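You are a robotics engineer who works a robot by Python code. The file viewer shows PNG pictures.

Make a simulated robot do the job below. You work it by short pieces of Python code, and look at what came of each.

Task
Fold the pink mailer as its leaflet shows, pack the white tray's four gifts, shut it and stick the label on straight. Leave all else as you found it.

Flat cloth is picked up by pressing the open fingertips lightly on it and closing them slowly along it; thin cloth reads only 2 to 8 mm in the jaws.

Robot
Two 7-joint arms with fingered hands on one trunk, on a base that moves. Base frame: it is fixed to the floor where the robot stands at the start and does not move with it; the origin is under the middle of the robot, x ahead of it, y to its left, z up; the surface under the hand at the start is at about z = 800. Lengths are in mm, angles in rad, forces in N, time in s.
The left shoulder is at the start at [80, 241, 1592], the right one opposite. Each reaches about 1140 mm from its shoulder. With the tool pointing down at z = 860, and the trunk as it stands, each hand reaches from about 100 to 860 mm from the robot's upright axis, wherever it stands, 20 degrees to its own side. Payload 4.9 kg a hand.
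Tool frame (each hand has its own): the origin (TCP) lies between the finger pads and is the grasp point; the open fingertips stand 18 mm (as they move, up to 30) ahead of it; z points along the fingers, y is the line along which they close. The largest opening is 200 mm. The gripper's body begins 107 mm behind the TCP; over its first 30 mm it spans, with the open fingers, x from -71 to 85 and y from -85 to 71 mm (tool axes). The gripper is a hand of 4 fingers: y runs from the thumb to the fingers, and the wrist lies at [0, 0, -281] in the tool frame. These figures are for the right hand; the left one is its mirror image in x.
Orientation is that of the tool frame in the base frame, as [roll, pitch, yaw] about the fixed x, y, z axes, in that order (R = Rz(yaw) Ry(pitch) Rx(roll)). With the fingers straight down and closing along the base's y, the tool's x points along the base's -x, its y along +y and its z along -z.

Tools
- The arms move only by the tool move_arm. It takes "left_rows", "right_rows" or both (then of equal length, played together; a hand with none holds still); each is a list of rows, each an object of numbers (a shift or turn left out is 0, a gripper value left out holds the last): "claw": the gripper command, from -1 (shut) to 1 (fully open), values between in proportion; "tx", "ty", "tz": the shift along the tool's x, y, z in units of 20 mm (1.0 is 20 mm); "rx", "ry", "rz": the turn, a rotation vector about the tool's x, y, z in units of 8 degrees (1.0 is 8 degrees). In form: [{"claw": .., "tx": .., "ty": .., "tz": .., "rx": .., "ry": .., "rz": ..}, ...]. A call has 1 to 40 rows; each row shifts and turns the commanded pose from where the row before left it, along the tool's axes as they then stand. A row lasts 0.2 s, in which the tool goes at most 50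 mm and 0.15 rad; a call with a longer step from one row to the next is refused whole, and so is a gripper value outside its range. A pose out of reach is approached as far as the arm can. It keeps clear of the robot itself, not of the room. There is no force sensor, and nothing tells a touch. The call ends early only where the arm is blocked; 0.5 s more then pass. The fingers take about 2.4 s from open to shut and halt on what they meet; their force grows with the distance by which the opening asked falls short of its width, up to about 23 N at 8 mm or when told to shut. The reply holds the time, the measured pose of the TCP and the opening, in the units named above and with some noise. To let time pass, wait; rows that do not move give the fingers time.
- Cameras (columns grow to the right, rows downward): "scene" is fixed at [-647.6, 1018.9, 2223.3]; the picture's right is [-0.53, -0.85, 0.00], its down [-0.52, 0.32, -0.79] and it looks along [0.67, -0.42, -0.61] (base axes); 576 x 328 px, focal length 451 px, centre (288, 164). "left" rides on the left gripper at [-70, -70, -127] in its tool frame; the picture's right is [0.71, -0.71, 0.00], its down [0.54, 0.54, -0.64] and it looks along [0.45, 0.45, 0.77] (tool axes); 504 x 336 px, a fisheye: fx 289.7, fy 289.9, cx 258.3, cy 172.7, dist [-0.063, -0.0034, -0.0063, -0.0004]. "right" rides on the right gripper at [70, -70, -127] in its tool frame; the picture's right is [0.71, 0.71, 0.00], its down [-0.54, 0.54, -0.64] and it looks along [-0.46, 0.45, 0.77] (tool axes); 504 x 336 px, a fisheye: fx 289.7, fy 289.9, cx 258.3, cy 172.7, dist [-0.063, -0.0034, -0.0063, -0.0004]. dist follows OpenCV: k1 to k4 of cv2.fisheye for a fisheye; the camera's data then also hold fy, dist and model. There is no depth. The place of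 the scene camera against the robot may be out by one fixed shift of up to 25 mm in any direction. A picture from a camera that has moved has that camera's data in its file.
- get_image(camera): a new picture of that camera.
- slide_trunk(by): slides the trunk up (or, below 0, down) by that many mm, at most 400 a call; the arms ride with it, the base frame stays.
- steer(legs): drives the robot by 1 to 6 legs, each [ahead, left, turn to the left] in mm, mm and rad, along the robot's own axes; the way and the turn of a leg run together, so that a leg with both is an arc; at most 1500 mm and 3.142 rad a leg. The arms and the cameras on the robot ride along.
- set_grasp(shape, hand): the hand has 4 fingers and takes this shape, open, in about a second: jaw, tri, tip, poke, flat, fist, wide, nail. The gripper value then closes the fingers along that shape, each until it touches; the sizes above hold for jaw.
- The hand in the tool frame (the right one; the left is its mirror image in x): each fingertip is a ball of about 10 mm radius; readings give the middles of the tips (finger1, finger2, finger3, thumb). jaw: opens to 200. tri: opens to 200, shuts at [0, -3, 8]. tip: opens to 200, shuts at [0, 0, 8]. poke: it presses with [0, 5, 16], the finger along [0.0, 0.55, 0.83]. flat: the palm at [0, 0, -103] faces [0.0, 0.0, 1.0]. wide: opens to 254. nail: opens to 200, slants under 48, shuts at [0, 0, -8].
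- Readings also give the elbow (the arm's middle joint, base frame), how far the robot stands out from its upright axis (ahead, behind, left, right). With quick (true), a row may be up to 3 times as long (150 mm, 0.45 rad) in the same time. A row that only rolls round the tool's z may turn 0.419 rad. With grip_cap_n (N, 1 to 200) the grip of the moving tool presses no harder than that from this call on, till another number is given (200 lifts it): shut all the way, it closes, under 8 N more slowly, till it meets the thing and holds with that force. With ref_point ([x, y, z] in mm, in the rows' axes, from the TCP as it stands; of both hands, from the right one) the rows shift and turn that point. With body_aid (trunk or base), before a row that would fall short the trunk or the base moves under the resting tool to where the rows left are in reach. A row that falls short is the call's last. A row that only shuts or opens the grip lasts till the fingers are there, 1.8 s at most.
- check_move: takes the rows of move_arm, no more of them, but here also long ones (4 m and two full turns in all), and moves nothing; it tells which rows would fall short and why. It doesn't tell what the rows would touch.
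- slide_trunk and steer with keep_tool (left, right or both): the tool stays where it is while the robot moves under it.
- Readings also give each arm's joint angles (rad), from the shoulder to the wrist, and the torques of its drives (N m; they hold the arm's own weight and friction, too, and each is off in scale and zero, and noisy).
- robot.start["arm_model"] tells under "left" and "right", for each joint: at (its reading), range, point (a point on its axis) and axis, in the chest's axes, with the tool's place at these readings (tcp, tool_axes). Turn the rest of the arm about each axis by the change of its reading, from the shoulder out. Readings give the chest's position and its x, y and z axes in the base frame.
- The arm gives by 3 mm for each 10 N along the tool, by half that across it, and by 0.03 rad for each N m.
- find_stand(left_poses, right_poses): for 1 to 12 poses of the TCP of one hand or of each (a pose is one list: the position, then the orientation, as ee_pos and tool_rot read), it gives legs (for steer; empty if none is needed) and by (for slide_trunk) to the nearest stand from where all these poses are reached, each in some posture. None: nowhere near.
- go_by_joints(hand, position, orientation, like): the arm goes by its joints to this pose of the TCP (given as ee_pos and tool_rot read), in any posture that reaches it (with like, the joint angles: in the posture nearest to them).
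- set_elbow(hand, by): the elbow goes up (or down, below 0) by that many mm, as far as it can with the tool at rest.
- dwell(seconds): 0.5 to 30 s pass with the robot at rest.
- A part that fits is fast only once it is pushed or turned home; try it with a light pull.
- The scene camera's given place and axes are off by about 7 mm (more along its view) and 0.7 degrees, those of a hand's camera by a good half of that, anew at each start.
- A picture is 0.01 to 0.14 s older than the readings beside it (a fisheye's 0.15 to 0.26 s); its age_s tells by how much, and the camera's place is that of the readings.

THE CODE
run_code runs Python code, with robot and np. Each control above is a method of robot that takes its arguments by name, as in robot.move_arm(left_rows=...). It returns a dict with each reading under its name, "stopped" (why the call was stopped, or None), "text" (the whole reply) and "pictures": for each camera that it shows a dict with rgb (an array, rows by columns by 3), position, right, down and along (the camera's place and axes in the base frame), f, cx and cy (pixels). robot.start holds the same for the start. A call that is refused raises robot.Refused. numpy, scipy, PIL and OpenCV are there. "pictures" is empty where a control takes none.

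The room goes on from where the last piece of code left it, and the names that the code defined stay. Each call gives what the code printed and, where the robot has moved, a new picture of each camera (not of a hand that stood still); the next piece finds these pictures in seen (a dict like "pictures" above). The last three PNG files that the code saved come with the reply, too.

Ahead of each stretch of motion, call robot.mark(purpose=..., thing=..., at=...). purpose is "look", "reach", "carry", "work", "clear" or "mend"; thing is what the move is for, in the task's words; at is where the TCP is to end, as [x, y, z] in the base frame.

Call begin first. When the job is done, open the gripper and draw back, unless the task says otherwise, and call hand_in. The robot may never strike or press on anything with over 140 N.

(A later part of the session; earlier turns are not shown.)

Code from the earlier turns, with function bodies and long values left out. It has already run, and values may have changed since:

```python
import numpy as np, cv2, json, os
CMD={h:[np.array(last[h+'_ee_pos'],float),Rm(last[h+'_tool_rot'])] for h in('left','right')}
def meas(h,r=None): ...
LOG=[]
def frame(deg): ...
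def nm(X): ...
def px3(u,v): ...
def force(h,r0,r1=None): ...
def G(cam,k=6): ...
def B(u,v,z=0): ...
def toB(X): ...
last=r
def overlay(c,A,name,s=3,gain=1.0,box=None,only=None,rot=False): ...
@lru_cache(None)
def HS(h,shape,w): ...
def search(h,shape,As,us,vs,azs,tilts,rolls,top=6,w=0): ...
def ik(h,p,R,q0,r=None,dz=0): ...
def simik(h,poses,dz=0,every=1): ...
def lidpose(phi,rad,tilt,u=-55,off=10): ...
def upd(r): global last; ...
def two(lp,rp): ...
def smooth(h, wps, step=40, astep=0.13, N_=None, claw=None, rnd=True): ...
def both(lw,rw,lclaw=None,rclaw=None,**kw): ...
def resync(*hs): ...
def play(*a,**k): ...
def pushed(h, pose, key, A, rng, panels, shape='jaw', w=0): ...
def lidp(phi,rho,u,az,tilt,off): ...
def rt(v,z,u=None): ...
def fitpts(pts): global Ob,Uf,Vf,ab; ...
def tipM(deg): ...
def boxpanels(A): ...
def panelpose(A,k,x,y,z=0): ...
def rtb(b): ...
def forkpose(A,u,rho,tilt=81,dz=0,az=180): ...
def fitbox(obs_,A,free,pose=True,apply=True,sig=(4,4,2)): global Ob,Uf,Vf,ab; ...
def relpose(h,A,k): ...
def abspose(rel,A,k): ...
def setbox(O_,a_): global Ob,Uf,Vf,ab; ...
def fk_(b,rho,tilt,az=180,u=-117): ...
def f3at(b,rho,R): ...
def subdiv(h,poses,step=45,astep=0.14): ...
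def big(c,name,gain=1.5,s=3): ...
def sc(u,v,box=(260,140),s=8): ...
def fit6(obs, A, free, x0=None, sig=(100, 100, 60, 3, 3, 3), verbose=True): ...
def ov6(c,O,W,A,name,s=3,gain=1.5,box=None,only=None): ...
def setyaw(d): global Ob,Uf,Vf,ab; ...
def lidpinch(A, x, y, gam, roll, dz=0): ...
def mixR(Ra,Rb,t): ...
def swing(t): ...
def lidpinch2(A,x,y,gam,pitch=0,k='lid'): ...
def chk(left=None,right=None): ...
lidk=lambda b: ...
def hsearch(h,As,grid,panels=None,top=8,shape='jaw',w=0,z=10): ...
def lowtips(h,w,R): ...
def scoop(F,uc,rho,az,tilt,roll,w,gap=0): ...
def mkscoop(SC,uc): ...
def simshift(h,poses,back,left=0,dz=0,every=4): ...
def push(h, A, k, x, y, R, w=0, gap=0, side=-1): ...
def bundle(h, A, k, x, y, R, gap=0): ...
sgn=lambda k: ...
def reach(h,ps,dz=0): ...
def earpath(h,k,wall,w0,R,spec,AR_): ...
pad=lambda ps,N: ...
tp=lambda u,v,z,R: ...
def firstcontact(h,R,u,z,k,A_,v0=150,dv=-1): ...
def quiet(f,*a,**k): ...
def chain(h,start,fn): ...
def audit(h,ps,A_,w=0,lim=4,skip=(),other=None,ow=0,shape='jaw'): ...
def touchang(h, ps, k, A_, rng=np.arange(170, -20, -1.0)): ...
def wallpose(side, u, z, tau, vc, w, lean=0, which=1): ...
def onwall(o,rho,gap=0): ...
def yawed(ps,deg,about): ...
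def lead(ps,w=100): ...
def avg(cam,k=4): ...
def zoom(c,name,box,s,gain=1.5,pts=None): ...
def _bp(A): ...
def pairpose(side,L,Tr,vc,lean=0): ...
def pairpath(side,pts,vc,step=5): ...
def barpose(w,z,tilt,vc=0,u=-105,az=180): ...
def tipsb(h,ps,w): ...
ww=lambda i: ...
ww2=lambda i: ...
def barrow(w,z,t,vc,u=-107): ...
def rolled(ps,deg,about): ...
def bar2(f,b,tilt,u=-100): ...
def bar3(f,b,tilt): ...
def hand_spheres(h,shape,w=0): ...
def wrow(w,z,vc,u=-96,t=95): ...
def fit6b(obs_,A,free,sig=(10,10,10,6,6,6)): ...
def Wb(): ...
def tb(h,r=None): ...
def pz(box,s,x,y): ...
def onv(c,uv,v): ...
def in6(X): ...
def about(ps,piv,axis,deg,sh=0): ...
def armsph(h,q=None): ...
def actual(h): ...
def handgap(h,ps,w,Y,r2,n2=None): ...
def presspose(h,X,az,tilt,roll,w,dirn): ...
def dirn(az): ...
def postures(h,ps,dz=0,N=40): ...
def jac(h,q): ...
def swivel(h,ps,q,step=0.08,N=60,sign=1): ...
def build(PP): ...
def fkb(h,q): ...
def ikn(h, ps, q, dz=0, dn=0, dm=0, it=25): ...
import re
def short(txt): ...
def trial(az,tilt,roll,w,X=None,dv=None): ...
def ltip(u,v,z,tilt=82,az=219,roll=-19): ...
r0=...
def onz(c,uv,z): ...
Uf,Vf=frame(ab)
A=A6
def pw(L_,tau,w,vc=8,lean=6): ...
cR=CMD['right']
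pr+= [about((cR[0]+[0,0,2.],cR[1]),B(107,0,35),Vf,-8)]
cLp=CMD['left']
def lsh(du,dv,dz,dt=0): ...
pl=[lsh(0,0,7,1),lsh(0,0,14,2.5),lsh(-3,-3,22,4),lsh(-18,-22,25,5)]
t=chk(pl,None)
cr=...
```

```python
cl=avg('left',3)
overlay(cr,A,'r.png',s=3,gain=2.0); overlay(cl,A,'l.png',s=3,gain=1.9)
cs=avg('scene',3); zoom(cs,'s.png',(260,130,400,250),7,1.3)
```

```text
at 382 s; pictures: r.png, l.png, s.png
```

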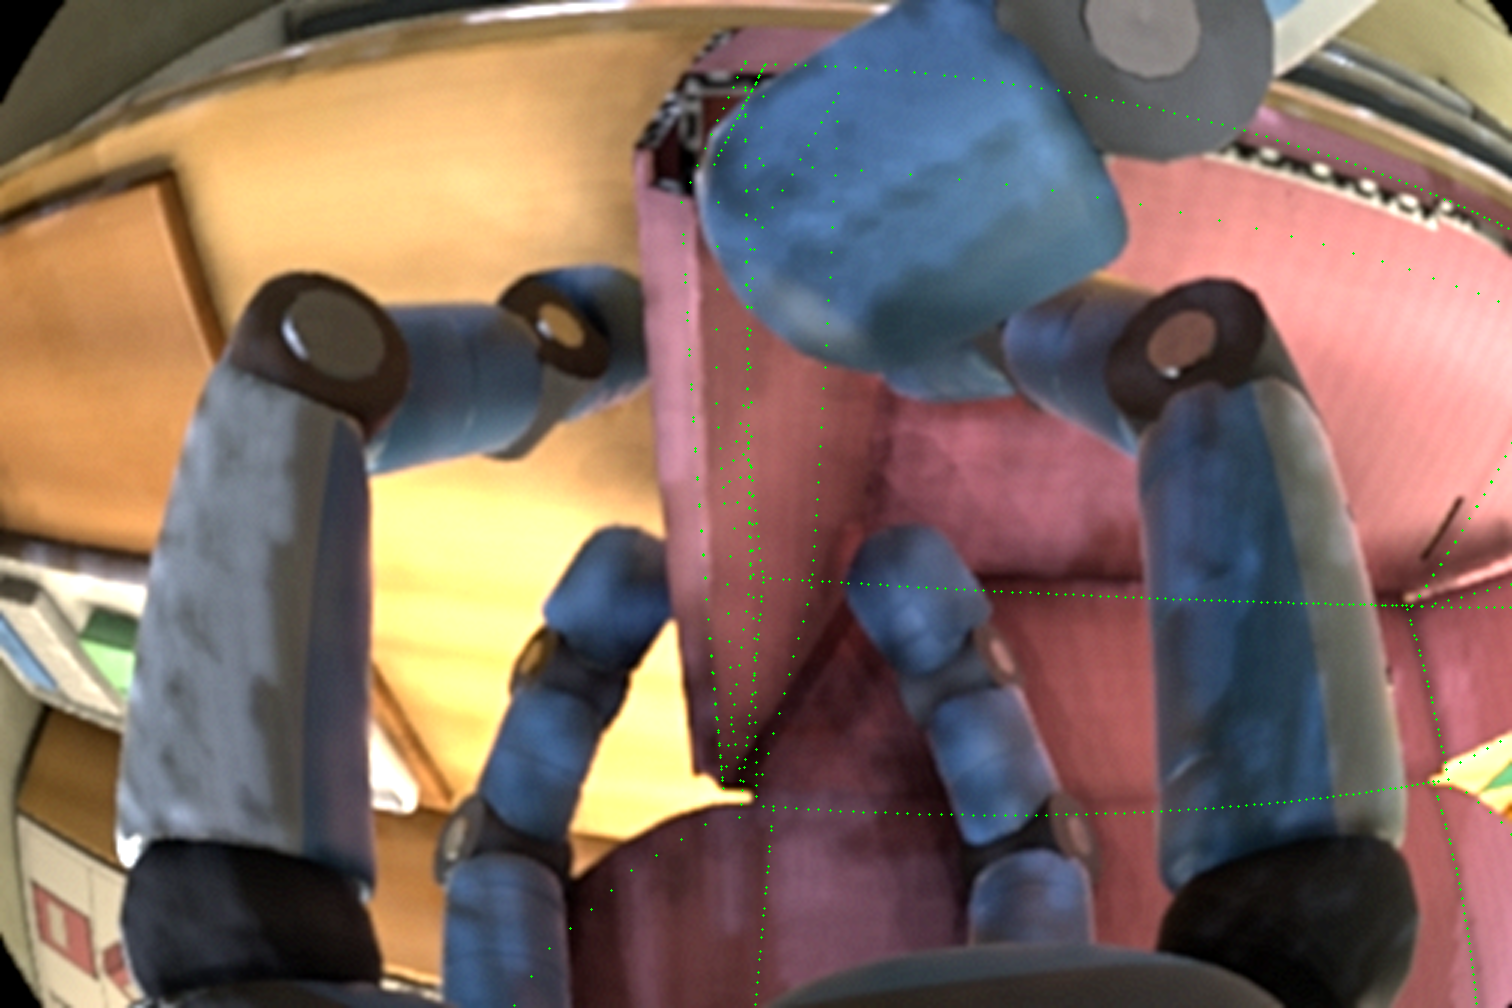

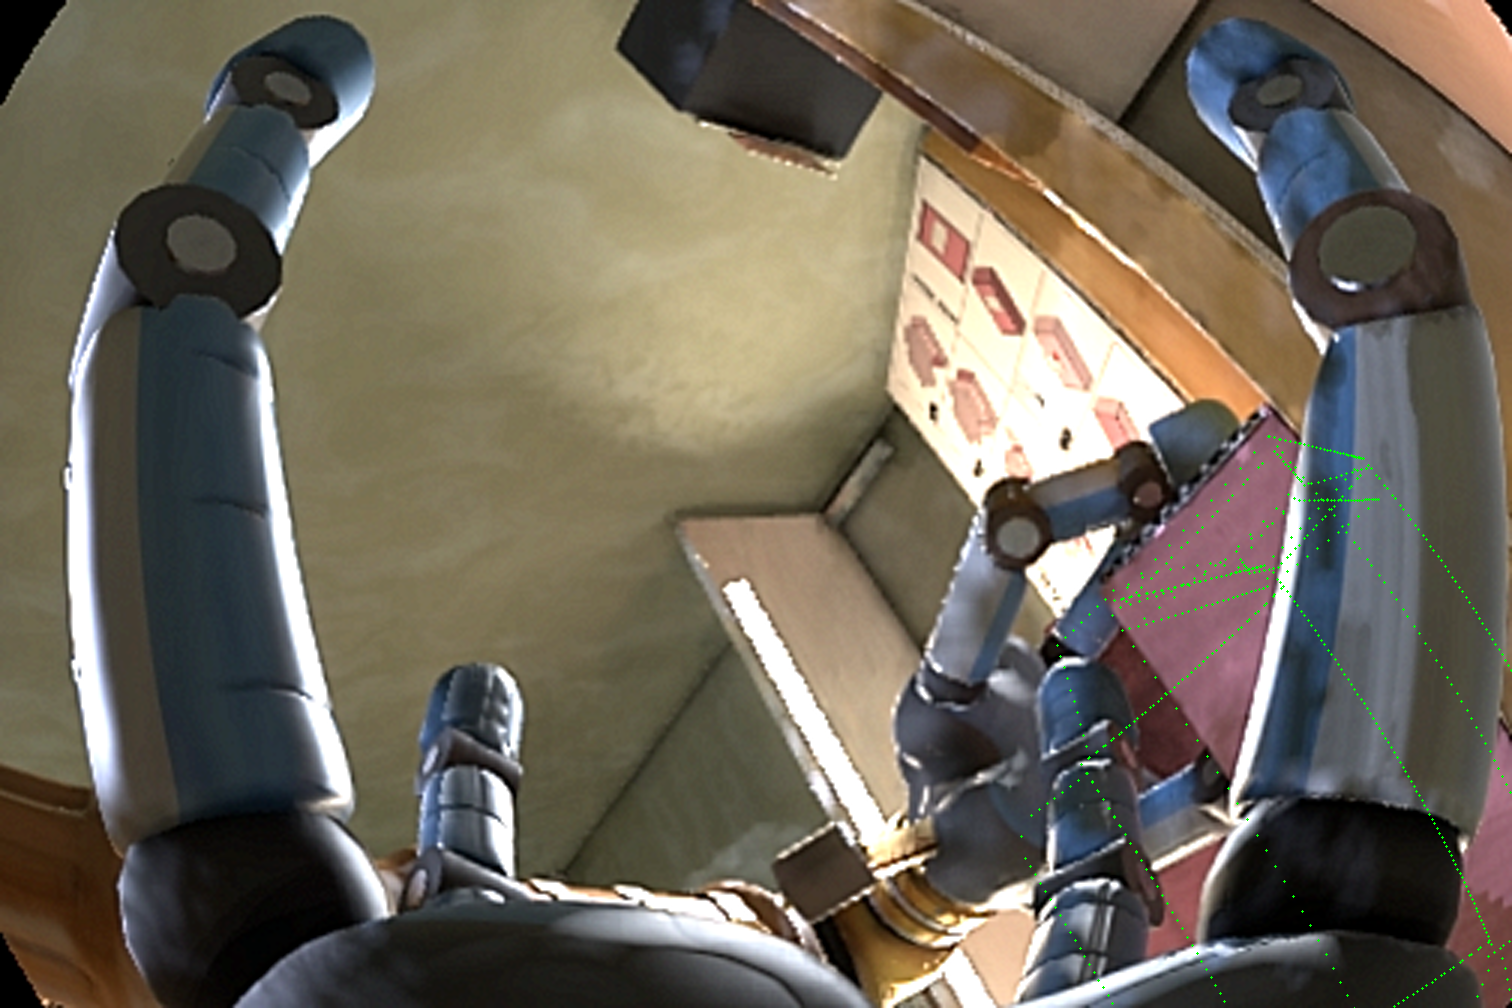

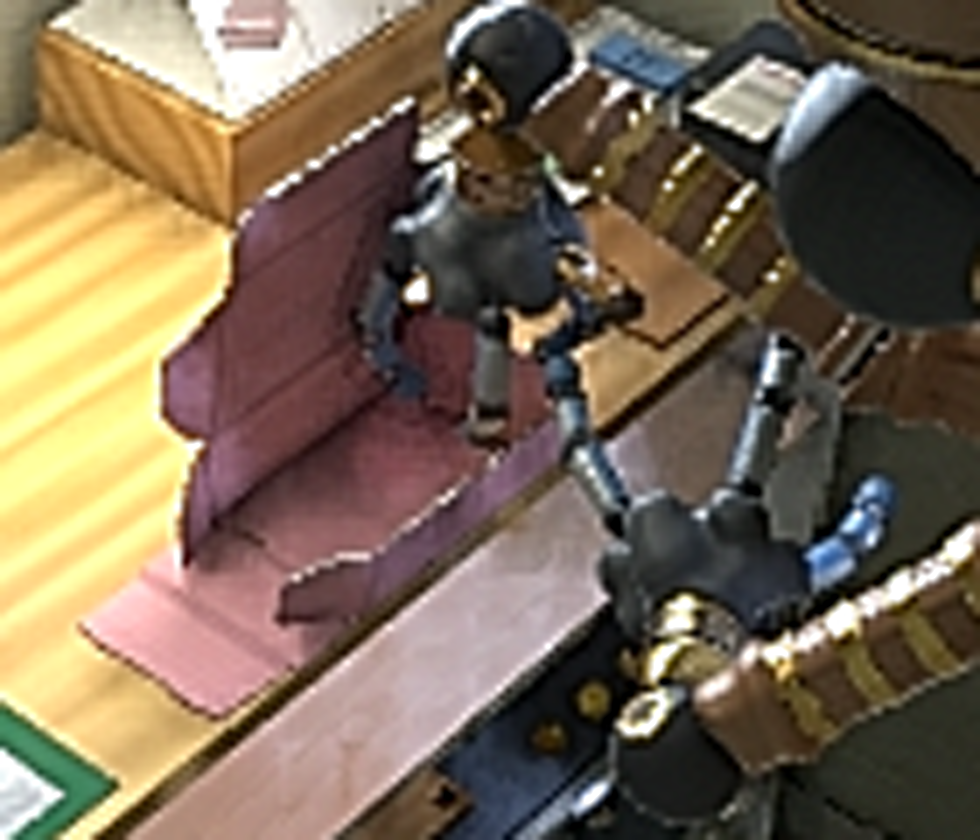

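```python
obs=[(cr,('oR',68,0),(742,30)),(cr,('oR',68,62.5),(650,148)),(cr,('oR',-68,62.5),(703,772)),(cr,('base',-102.4,21.5),(1461,498)),(cr,('base',-102.4,49),(1425,557)),(cr,('lid',-98.5,0),(1432,780)),(cr,('B',-106,0),(1408,598)),(cr,('lid',98.5,0),(753,797)),(cr,('F',-106,63.5),(693,92)),(cr,('sR',64,8.5),(692,196))]
O6,W6,A6=fit6b(obs,A,['B','oR','F','sR'],sig=(20,20,1,1,1,10))
Ob=np.array([O6[0],O6[1],803.]); ab=np.degrees(np.arctan2(W6[1,1],W6[0,1])); Uf,Vf=frame(ab); A=A6; A['iR']=98
print(nm(Ob),ab, nm(B(109,-69,0)),nm(B(-109,-69,0)))
print(tb('right'),tb('left')[2])
for x,y,z in [(640,200,63),(650,370,63),(697,230,67),(703,370,67)]: print((x,y),onz(cr,px3(x,y),z).round(1))
```

```text
d [ 2.5 -5.2 -0.1  0.4  0.2 -0.5] {'B': 81.6, 'oR': 88.6, 'F': 83.6, 'sR': 44.9} rms 0.56 [-1.2, -0.4, 0.0, -0.3, -0.4, -0.0, 0.9, -0.5, -0.0, 0.9, -0.2, -0.2, -0.7, 0.2, 1.2, -0.3, 0.2, 0.0, 0.4, 0.5]
[613.7 -66.7 803. ] 15.902102872689563 [ 546.4 -176.8  803. ] [543.   41.2 803. ]
[[ 76.1 -16.4  21.2]
 [ 74.8  37.3  26.7]
 [129.3  39.   31.8]
 [130.2 -15.1  25.5]] [ 94.5 -74.4  85. ]
(640, 200) [112.5 -62.3  63. ]
(650, 370) [112.8 -38.7  63. ]
(697, 230) [105.5 -60.6  67. ]
(703, 370) [105.4 -42.   67. ]
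at 382 s; pictures: none, as the robot has not moved
```

```python
Yr,rr,nr=actual('right')
tip3=np.array([110,0,8.]); p,R=meas('left'); errL=p-CMD['left'][0]; print(errL)
for az in (211,208):
    pl=[ltip(104,-64,85,91,az),ltip(109.5,-58,81,90,az),ltip(110,-58,75,89,az),ltip(110,-58,70,88,az),ltip(110,-58,65,87,az),ltip(110,-58,62,86,az)]
    t=chk(pl,None); print(az,short(t),[handgap('left',q_,200,Yr,rr,nr)[0] for q_ in pl])
    if t.startswith('every'): break
if t.startswith('every'):
    robot.mark(purpose='work',thing='top of the right side wall',at=[float(x) for x in pl[-1][0]])
    r0=last
    r=play(left=pl); r=robot.dwell(seconds=0.8); upd(r); print(tb('left')[2],r['left_fingertips'][2],force('left',r0)); print(tb('right'))
    cr=avg('right',2); zoom(cr,'r.png',(170,0,370,300),4,2.4)
```

```text
[-1.34203273 -4.42808358 -2.31361428]
211 every row is in reach [16, 17, 17, 17, 17, 17]
  >> left joints allow a turn about the tool's z of: [0.0, 0.0]
left [506.6 -96.4 831.9] err [-0.4 -4.8 -0.2] [ 0.5 -0.5 -0.8] w 200.3 wide q [ 1.35 -0.94 -0.49  1.69  0.91 -1.64 -2.62]
right [ 6.478e+02 -4.000e-01  8.366e+02] err [ 0.9  0.3 -1.9] [ 0.2  0.3 -0.1] w 59.1 jaw q [-1.11  0.16  0.86  1.85 -0.24 -1.87 -0.66]
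t 383.8 stopped None
[110.3 -56.7  72.6] [112.9, 4.7, 7.0] [ 0.   3.1 13.6]
[[ 75.6 -15.8  19.8]
 [ 74.6  37.1  26.6]
 [129.2  38.9  31.8]
 [130.1 -15.3  25.3]]
at 385 s; pictures: scene, left, r.png
```

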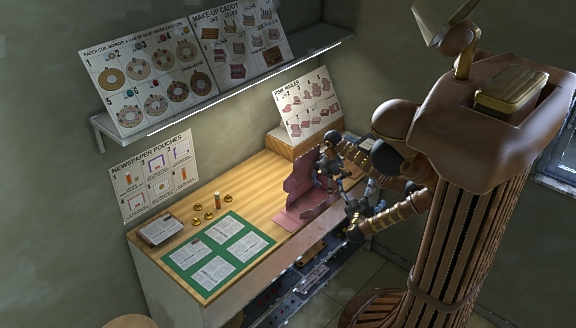

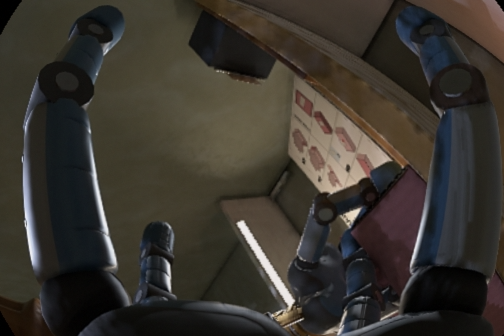

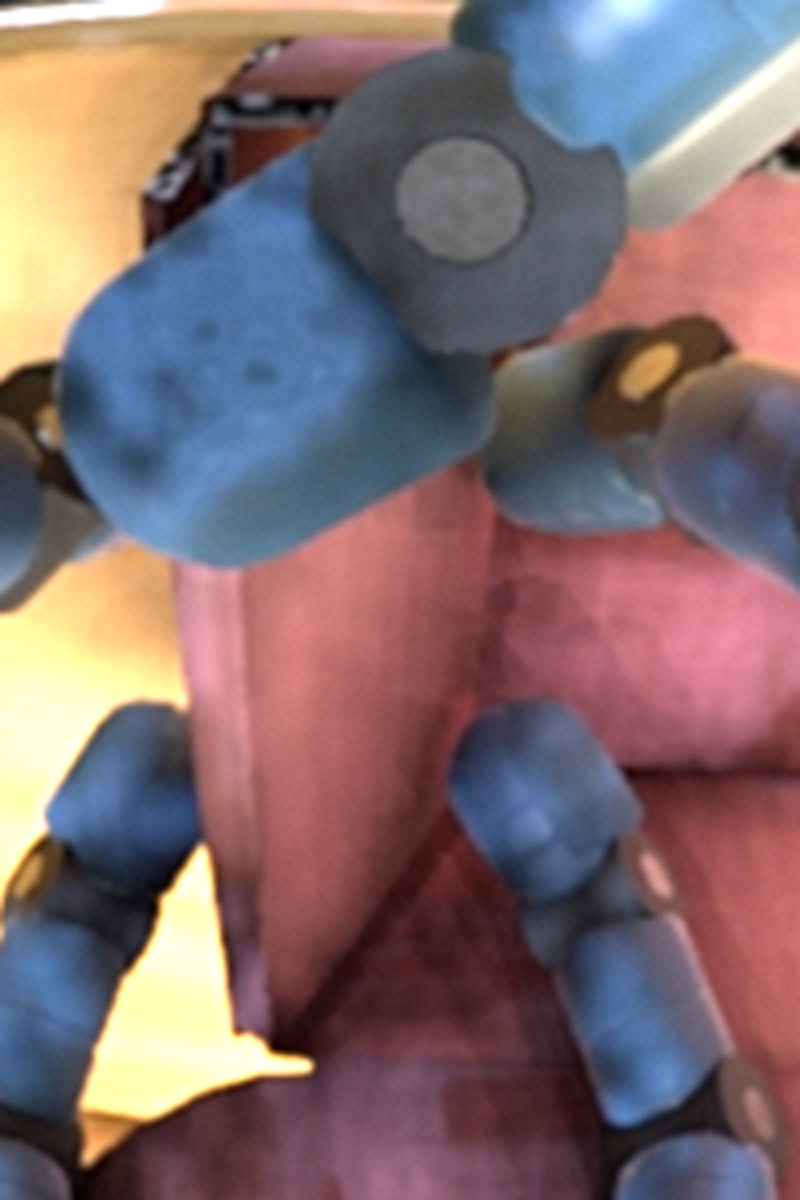

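```python
Yl,rl,nl=actual('left'); Yla,rla=armsph('left')
def ridge(u,z,tau=24,vc=3,lean=6): return wallpose(1,u,z,tau,vc,0,lean,which=-1)
wps=[pw((70,36),0,60,9),pw((68,58),8,60,8),pw((78,84),17,56,6),ridge(108,92)]
pr=smooth('right',wps,step=16,astep=0.1)
k=len(pr)-2; pr[k]=pr[k]+(-1.0,)
print([(toB(p_[0]).round().tolist(),handgap('right',p_,60,Yl,rl,nl)[0]) for p_ in pr], k)
print(tipsb('right',pr[k],60).round().tolist(),tipsb('right',pr[-1],0).round().tolist(),handgap('right',ridge(105,70),0,Yl,rl,nl))
t=chk(None,pr+[ridge(105,60)]); print(short(t))
```

```text
[([98.0, 8.0, 44.0], 15), ([97.0, 8.0, 54.0], 15), ([98.0, 7.0, 65.0], 16), ([104.0, 6.0, 77.0], 20), ([106.0, 6.0, 89.0], 20), ([105.0, 2.0, 102.0], 17)] 4
[[76.0, -23.0, 88.0], [76.0, 34.0, 94.0], [130.0, 35.0, 76.0], [130.0, -21.0, 70.0]] [[94.0, -4.0, 94.0], [94.0, 10.0, 96.0], [107.0, 10.0, 90.0], [107.0, -4.0, 88.0]] (22, 'thm', 'f3tip')
every row is in reach
at 385 s; pictures: scene
```

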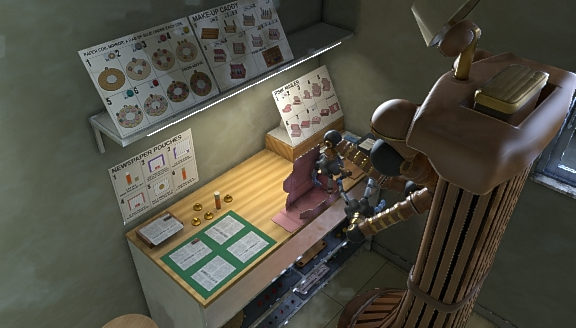

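```python
pr=smooth('right',wps,step=16,astep=0.1); pr[-1]=pr[-1]+(-0.6,); pr.append(pr[-1][:2]+(-1.0,))
robot.mark(purpose='reach',thing='top of the right side wall',at=[float(x) for x in ridge(105,74)[0]])
r=play(right=pr); print(r['right_fingertips']); print(tb('right'),tb('left')[2],force('left',r0))
cr=avg('right',3); overlay(cr,A,'r.png',s=3,gain=2.0)
```

```text
>> right joints allow a turn about the tool's z of: [0.698, -2.269]
left [507.4 -96.5 835.3] err [ 0.4 -4.9  3.2] [ 1.7 -2.1 -0.6] w 199.8 wide q [ 1.35 -0.94 -0.49  1.69  0.92 -1.64 -2.65]
right [641.5  -5.  905.1] err [ 0.9  0.9 -0. ] [-0.1  0.3  0.2] w 0.0 jaw q [-0.98  0.16  1.03  1.99  0.31 -1.99 -0.74]
t 388.3 stopped None
[[10.6, -0.3, 8.6], [1.2, 10.9, 10.7], [-9.4, 0.6, 9.1], [0.5, -9.5, 9.4]]
[[ 94.1  -4.2  96.5]
 [ 92.   10.4  96.5]
 [106.2  11.1  92. ]
 [106.2  -2.9  90.3]] [112.6 -57.4  72.6] [ 0.2  4.1 21.3]
at 388 s; pictures: scene, right, r.png
```

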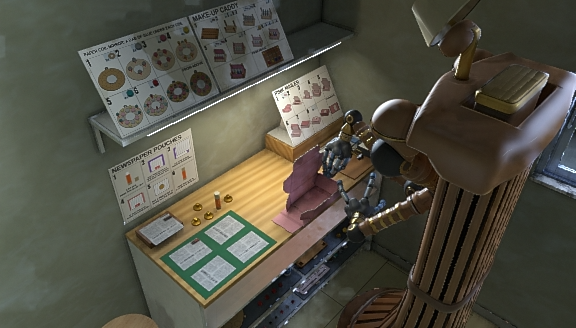

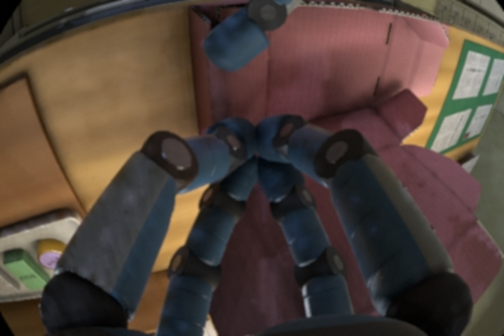

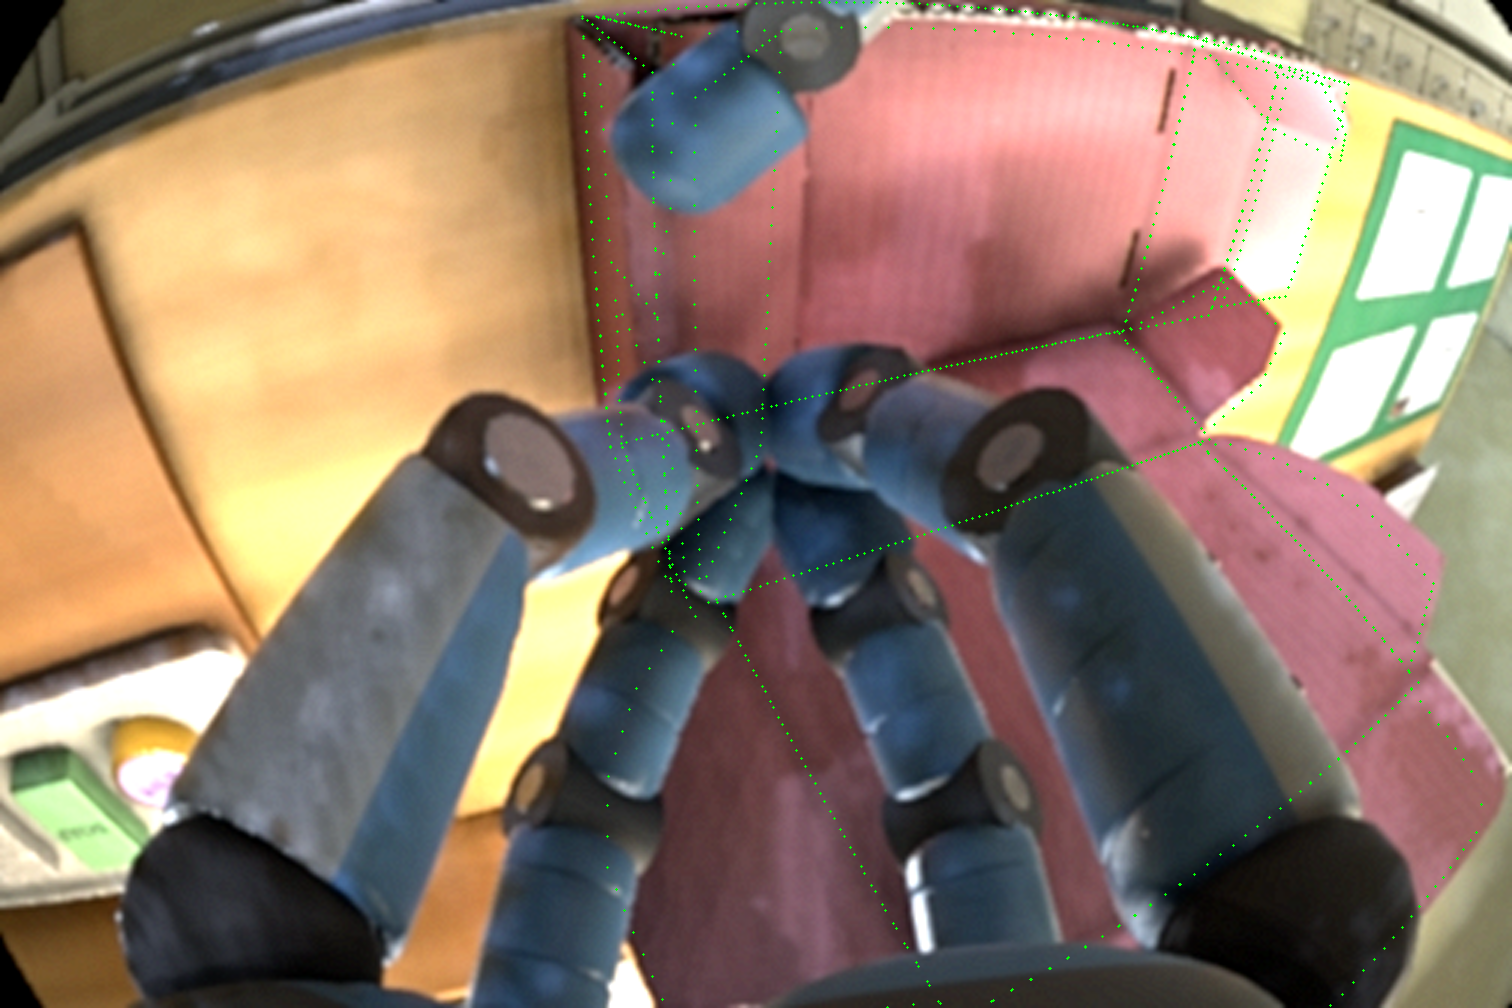

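```python
import inspect
cl=G('left'); cr=G('right'); cs=G('scene')
zoom(cl,'a.png',(0,0,504,336),2.5); zoom(cr,'b.png',(0,0,504,336),2.5); zoom(cs,'c.png',(150,60,450,280),4,1.2)
print(tb('left'),tb('right'))
print(last['text'][:3000])
```

```text
[[ 211.7 -236.1   -8.8]
 [ 188.5 -178.5  133.6]
 [ 112.6  -57.4   72.6]
 [ 136.1 -115.5  -70.4]] [[ 94.1  -4.2  96.5]
 [ 92.   10.4  96.5]
 [106.2  11.1  92. ]
 [106.2  -2.9  90.3]]
time: 388.3
left_ee_pos: [507.4, -96.5, 835.3]
left_tool_rot: [1.639, -0.377, 0.786]
left_grip_width: 199.8
left_shape: wide
left_fingertips: [[-109.7, -0.2, 7.7], [0.0, 109.7, 8.0], [110.3, 0.2, 8.1], [-0.2, -110.1, 7.9]]
left_joint angles: [1.347, -0.941, -0.494, 1.691, 0.92, -1.635, -2.648]
left_joint torques: [-0.64, -14.86, 0.58, 3.25, -2.86, 1.85, 1.76]
left_elbow: [113.0, -131.9, 1143.1]
right_ee_pos: [641.5, -5.0, 905.1]
right_tool_rot: [2.768, -0.218, 2.699]
right_grip_width: 0.0
right_shape: jaw
right_fingertips: [[10.6, -0.3, 8.6], [1.2, 10.9, 10.7], [-9.4, 0.6, 9.1], [0.5, -9.5, 9.4]]
right_joint angles: [-0.984, 0.164, 1.028, 1.991, 0.312, -1.988, -0.737]
right_joint torques: [0.14, 11.72, 2.08, 14.23, 0.77, 0.15, -0.49]
right_elbow: [269.4, -180.7, 999.1]
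right joints allow a turn about the tool's z of: [0.698, -2.269]
trunk travel left (down, up): [-454.0, 386.0]
robot x, y, heading: [66.0, -44.7, 0.253]
stands out: [628.0, 300.0, 341.0, 351.0]
chest position: [68.0, -44.6, 1435.4]
chest axes: [[0.9682, 0.2503, -0.0013], [-0.2503, 0.9682, 0.0009], [0.0015, -0.0006, 1.0]]
at 388 s; pictures: a.png, b.png, c.png
```

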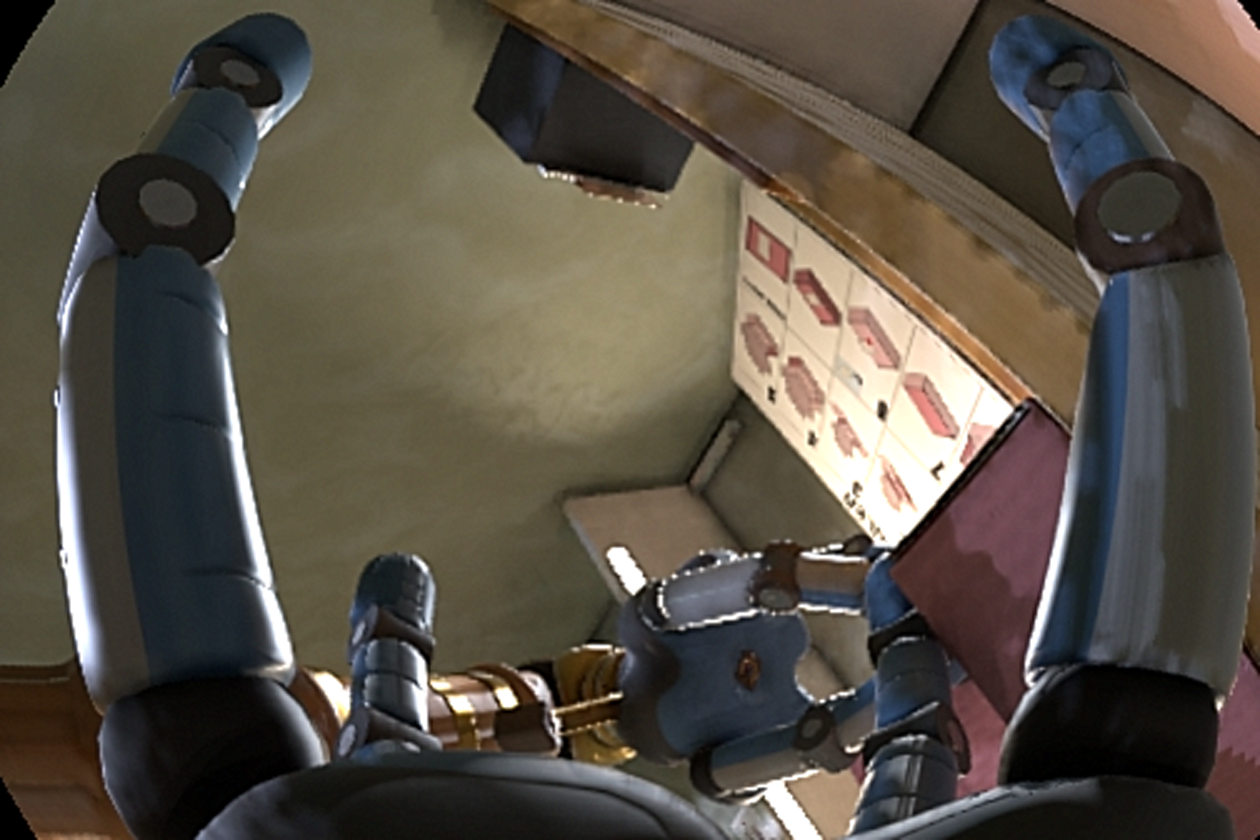

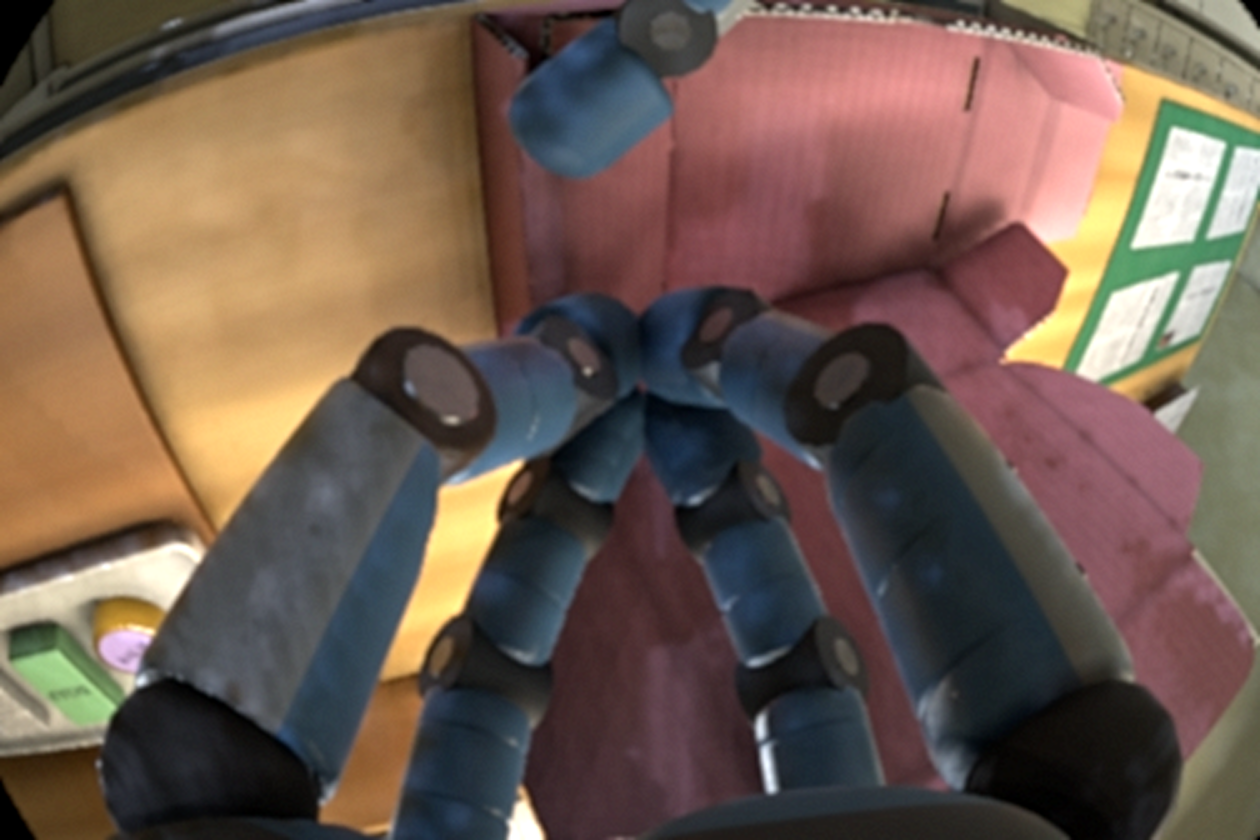

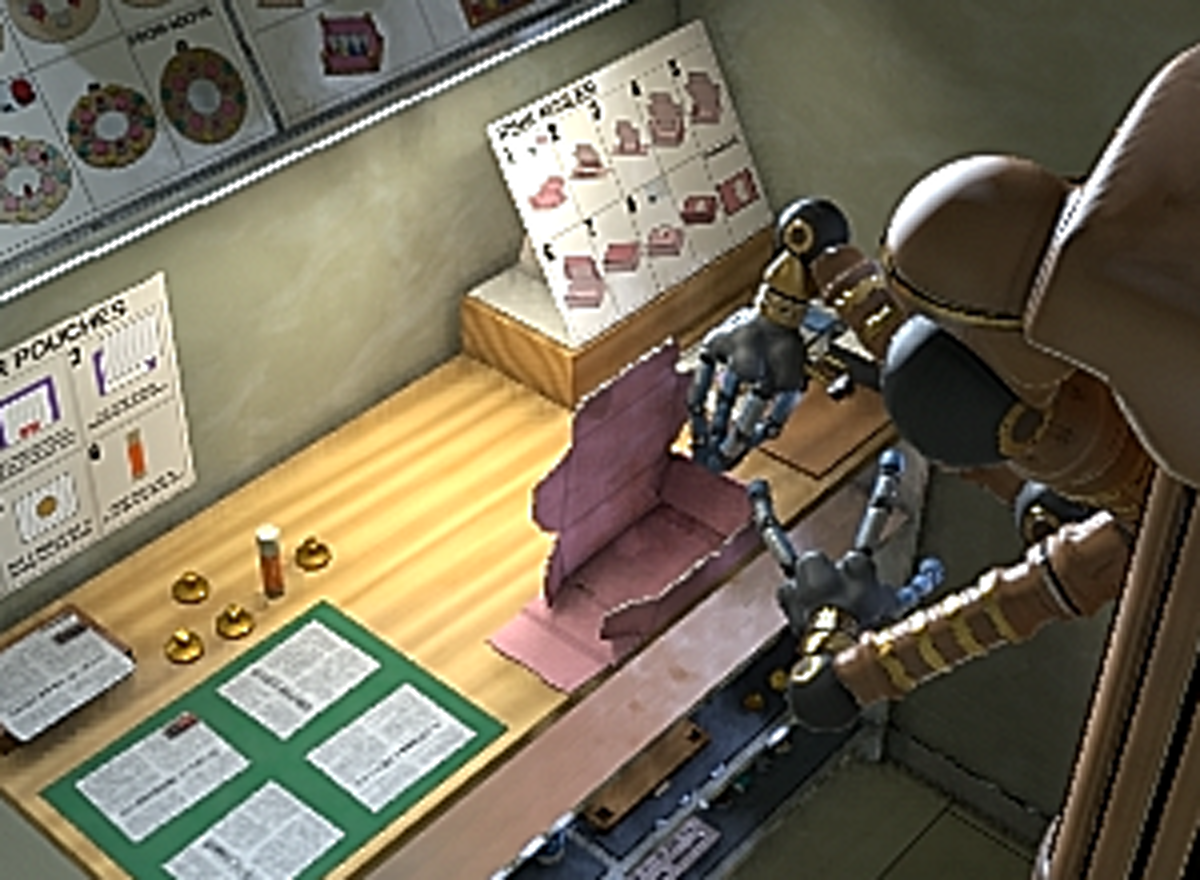

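```python
print(A, Ob, ab)
overlay(cr,A,'a.png',s=5,gain=1.6,box=(160,0,330,150),only=['oR','sR','iR','F'])
zoom(cr,'b.png',(160,0,330,150),6,1.8)
print(CMD['right'][0], toB(CMD['right'][0]))
for uv in [(190,6),(209,22),(211,60),(212,100),(227,95),(198,120),(268,60),(267,110)]:
    print(uv, onz(cr,uv,66).round(1), onz(cr,uv,0).round(1))
```

```text
{'B': np.float64(81.6170349061519), 'lid': np.float64(9.002000410328272), 'F': np.float64(83.62918663601171), 'eFL': np.float64(30.54714505672869), 'eBL': np.float64(28.664790045116142), 'eFR': 88, 'eBR': 88, 'oR': np.float64(88.55377209477055), 'sR': np.float64(44.9043334046534), 'iR': 98} [610.03822258  94.39927416 803.        ] 15.902102872689563
[640.6126162   -5.85423707 905.12863469] [104.79415126   1.9354376  102.12863469]
(190, 6) [125.7 -80.7  66. ] [112.2 -67.7   0. ]
(209, 22) [116.3 -70.4  66. ] [ 98.3 -52.6   0. ]
(211, 60) [115.6 -48.3  66. ] [ 97.4 -20.1   0. ]
(212, 100) [116. -23.  66.] [97.9 17.3  0. ]
(227, 95) [106.8 -24.3  66. ] [84.3 15.4  0. ]
(198, 120) [125.3 -11.4  66. ] [111.5  34.4   0. ]
(268, 60) [ 81.7 -43.3  66. ] [ 47.4 -12.6  -0. ]
(267, 110) [79.9 -7.6 66. ] [44.7 39.9 -0. ]
at 388 s; pictures: a.png, b.png
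```

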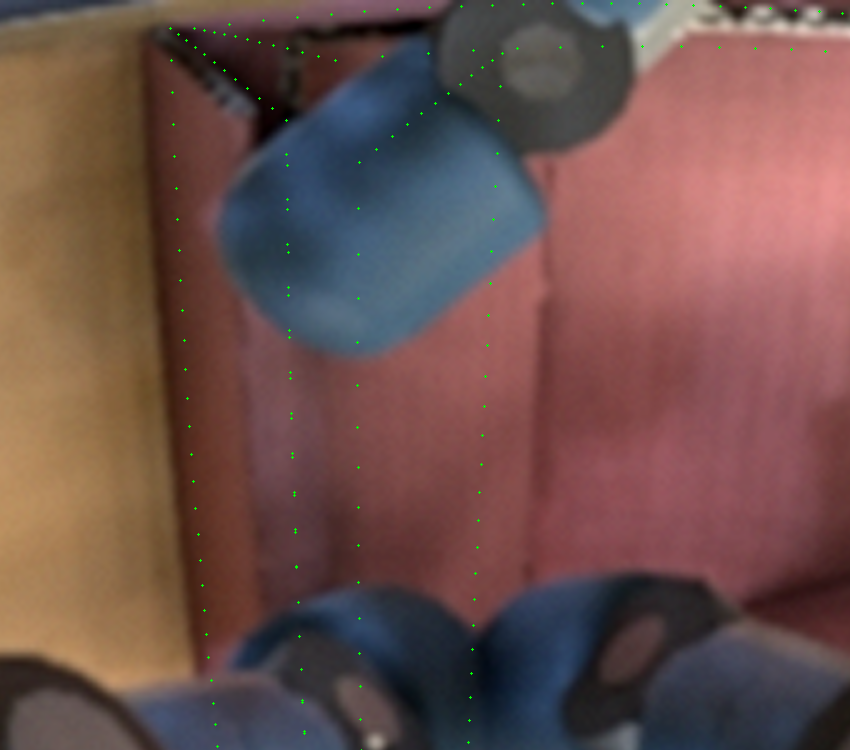

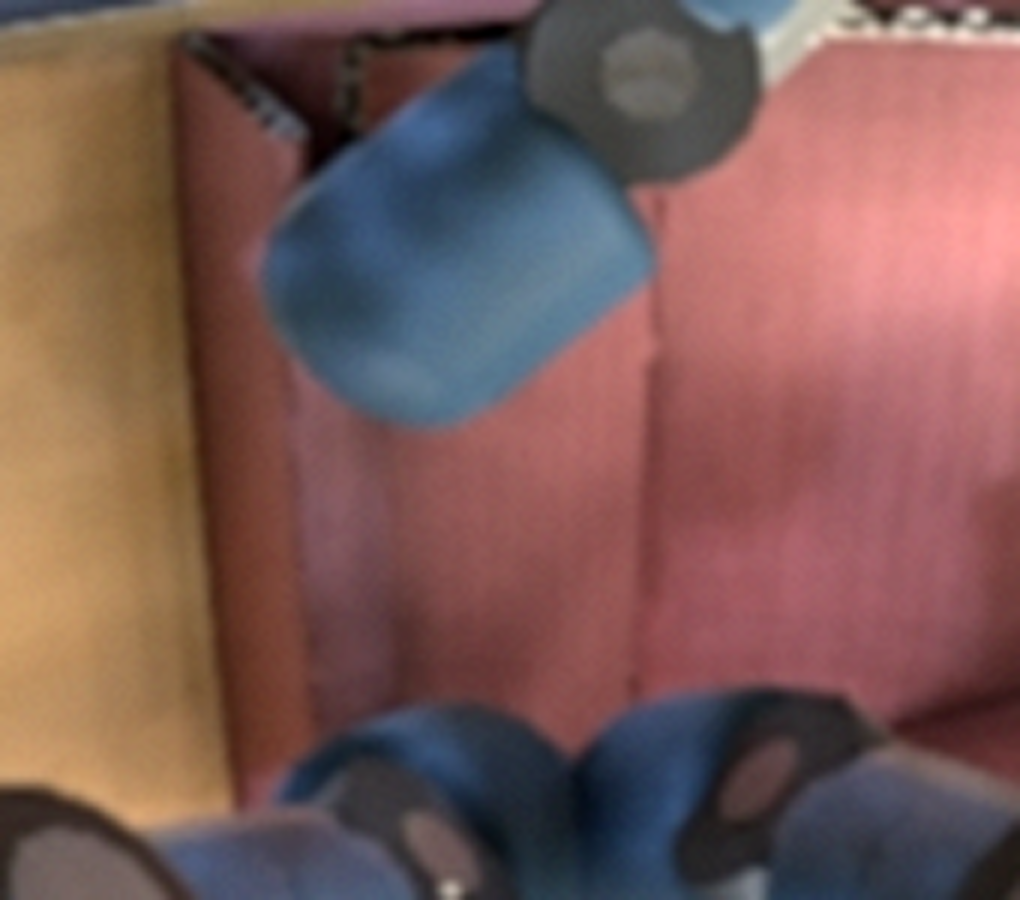

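```python
robot.mark(purpose='work',thing='pink mailer: right wall top',at=[float(x) for x in ridge(108.5,64)[0]])
r00=last
path=[ridge(108.5,z) for z in (84,78,74,70,67,64)]
print(short(chk(right=path)))
r=play(right=path); 
r=upd(robot.dwell(seconds=0.5)) if False else r
print(tb('left'),tb('right'),force('right',r00),force('left',r00))
cr=G('right'); zoom(cr,'b.png',(140,0,360,190),5,1.8)
```

```text
every row is in reach
  >> right joints allow a turn about the tool's z of: [1.396, -2.269]
left [506.9 -96.8 835.4] err [-0.1 -5.2  3.3] [ 1.7 -2.1 -0.9] w 199.7 wide q [ 1.35 -0.94 -0.5   1.69  0.92 -1.64 -2.64]
right [639.6  -4.6 886.8] err [-1.1  1.7  9.7] [ 0.2 -0.1  0.2] w 0.0 jaw q [-0.99  0.13  1.02  1.96  0.34 -1.94 -0.74]
t 389.8 stopped None
[[ 211.4 -237.    -8.7]
 [ 188.5 -179.2  133.7]
 [ 113.2  -57.7   72.7]
 [ 136.4 -116.   -70.3]] [[ 91.6  -4.5  78.7]
 [ 91.1   8.7  78.3]
 [103.5  11.2  74.8]
 [103.6  -1.9  74.6]] [-2.6  2.3 25.7] [ 1.1 -0.3  0.7]
at 390 s; pictures: scene, right, b.png
```

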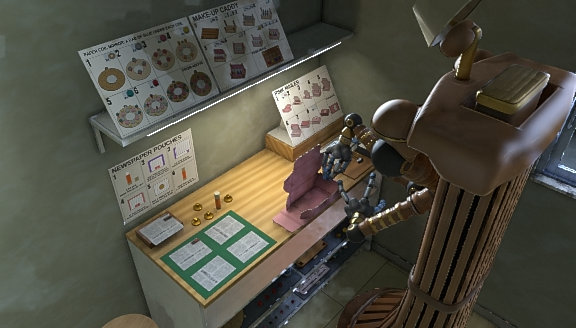

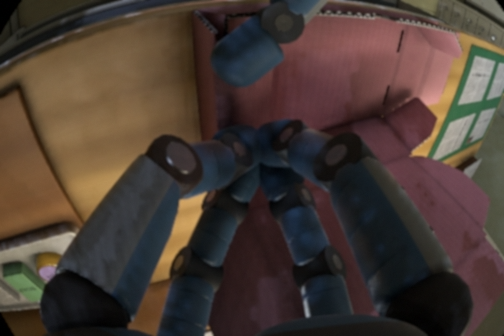

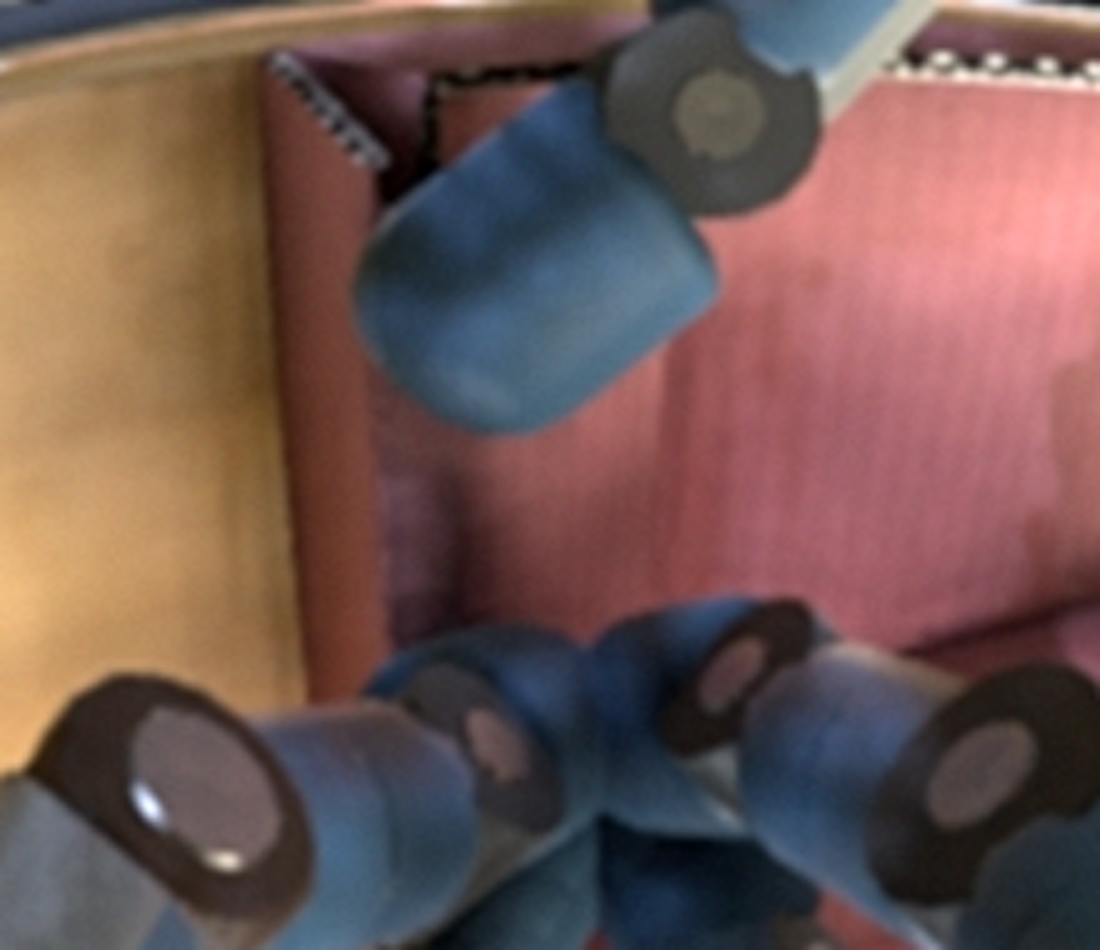

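```python
zoom(cr,'b.png',(180,0,300,130),9,2.0)
f=lambda x,y:(140+x/5,y/5)
for xy in [(265,55),(385,160),(380,420),(388,600),(460,480),(465,600),(658,400),(660,550),(305,680),(432,80),(430,150)]:
    uv=f(*xy); print(xy, onz(cr,uv,63).round(1), onz(cr,uv,3).round(1))
```

```text
(265, 55) [126.3 -82.2  63. ] [113.1 -68.7   3. ]
(385, 160) [115.4 -70.2  63. ] [ 96.9 -50.9   3. ]
(380, 420) [116.3 -42.3  63. ] [98.2 -9.5  3. ]
(388, 600) [116.  -20.1  63. ] [97.8 23.6  3. ]
(460, 480) [107.7 -33.4  63. ] [85.5  3.8  3. ]
(465, 600) [107.1 -17.8  63. ] [84.6 27.1  3. ]
(658, 400) [ 85.1 -39.1  63. ] [51.8 -4.7  3. ]
(660, 550) [ 83.1 -19.   63. ] [48.8 25.2  3. ]
(305, 680) [126. -12.  63.] [112.6  35.6   3. ]
(432, 80) [111.  -77.8  63. ] [ 90.3 -62.2   3. ]
(430, 150) [111.1 -70.7  63. ] [ 90.4 -51.6   3. ]
at 390 s; pictures: b.png
```

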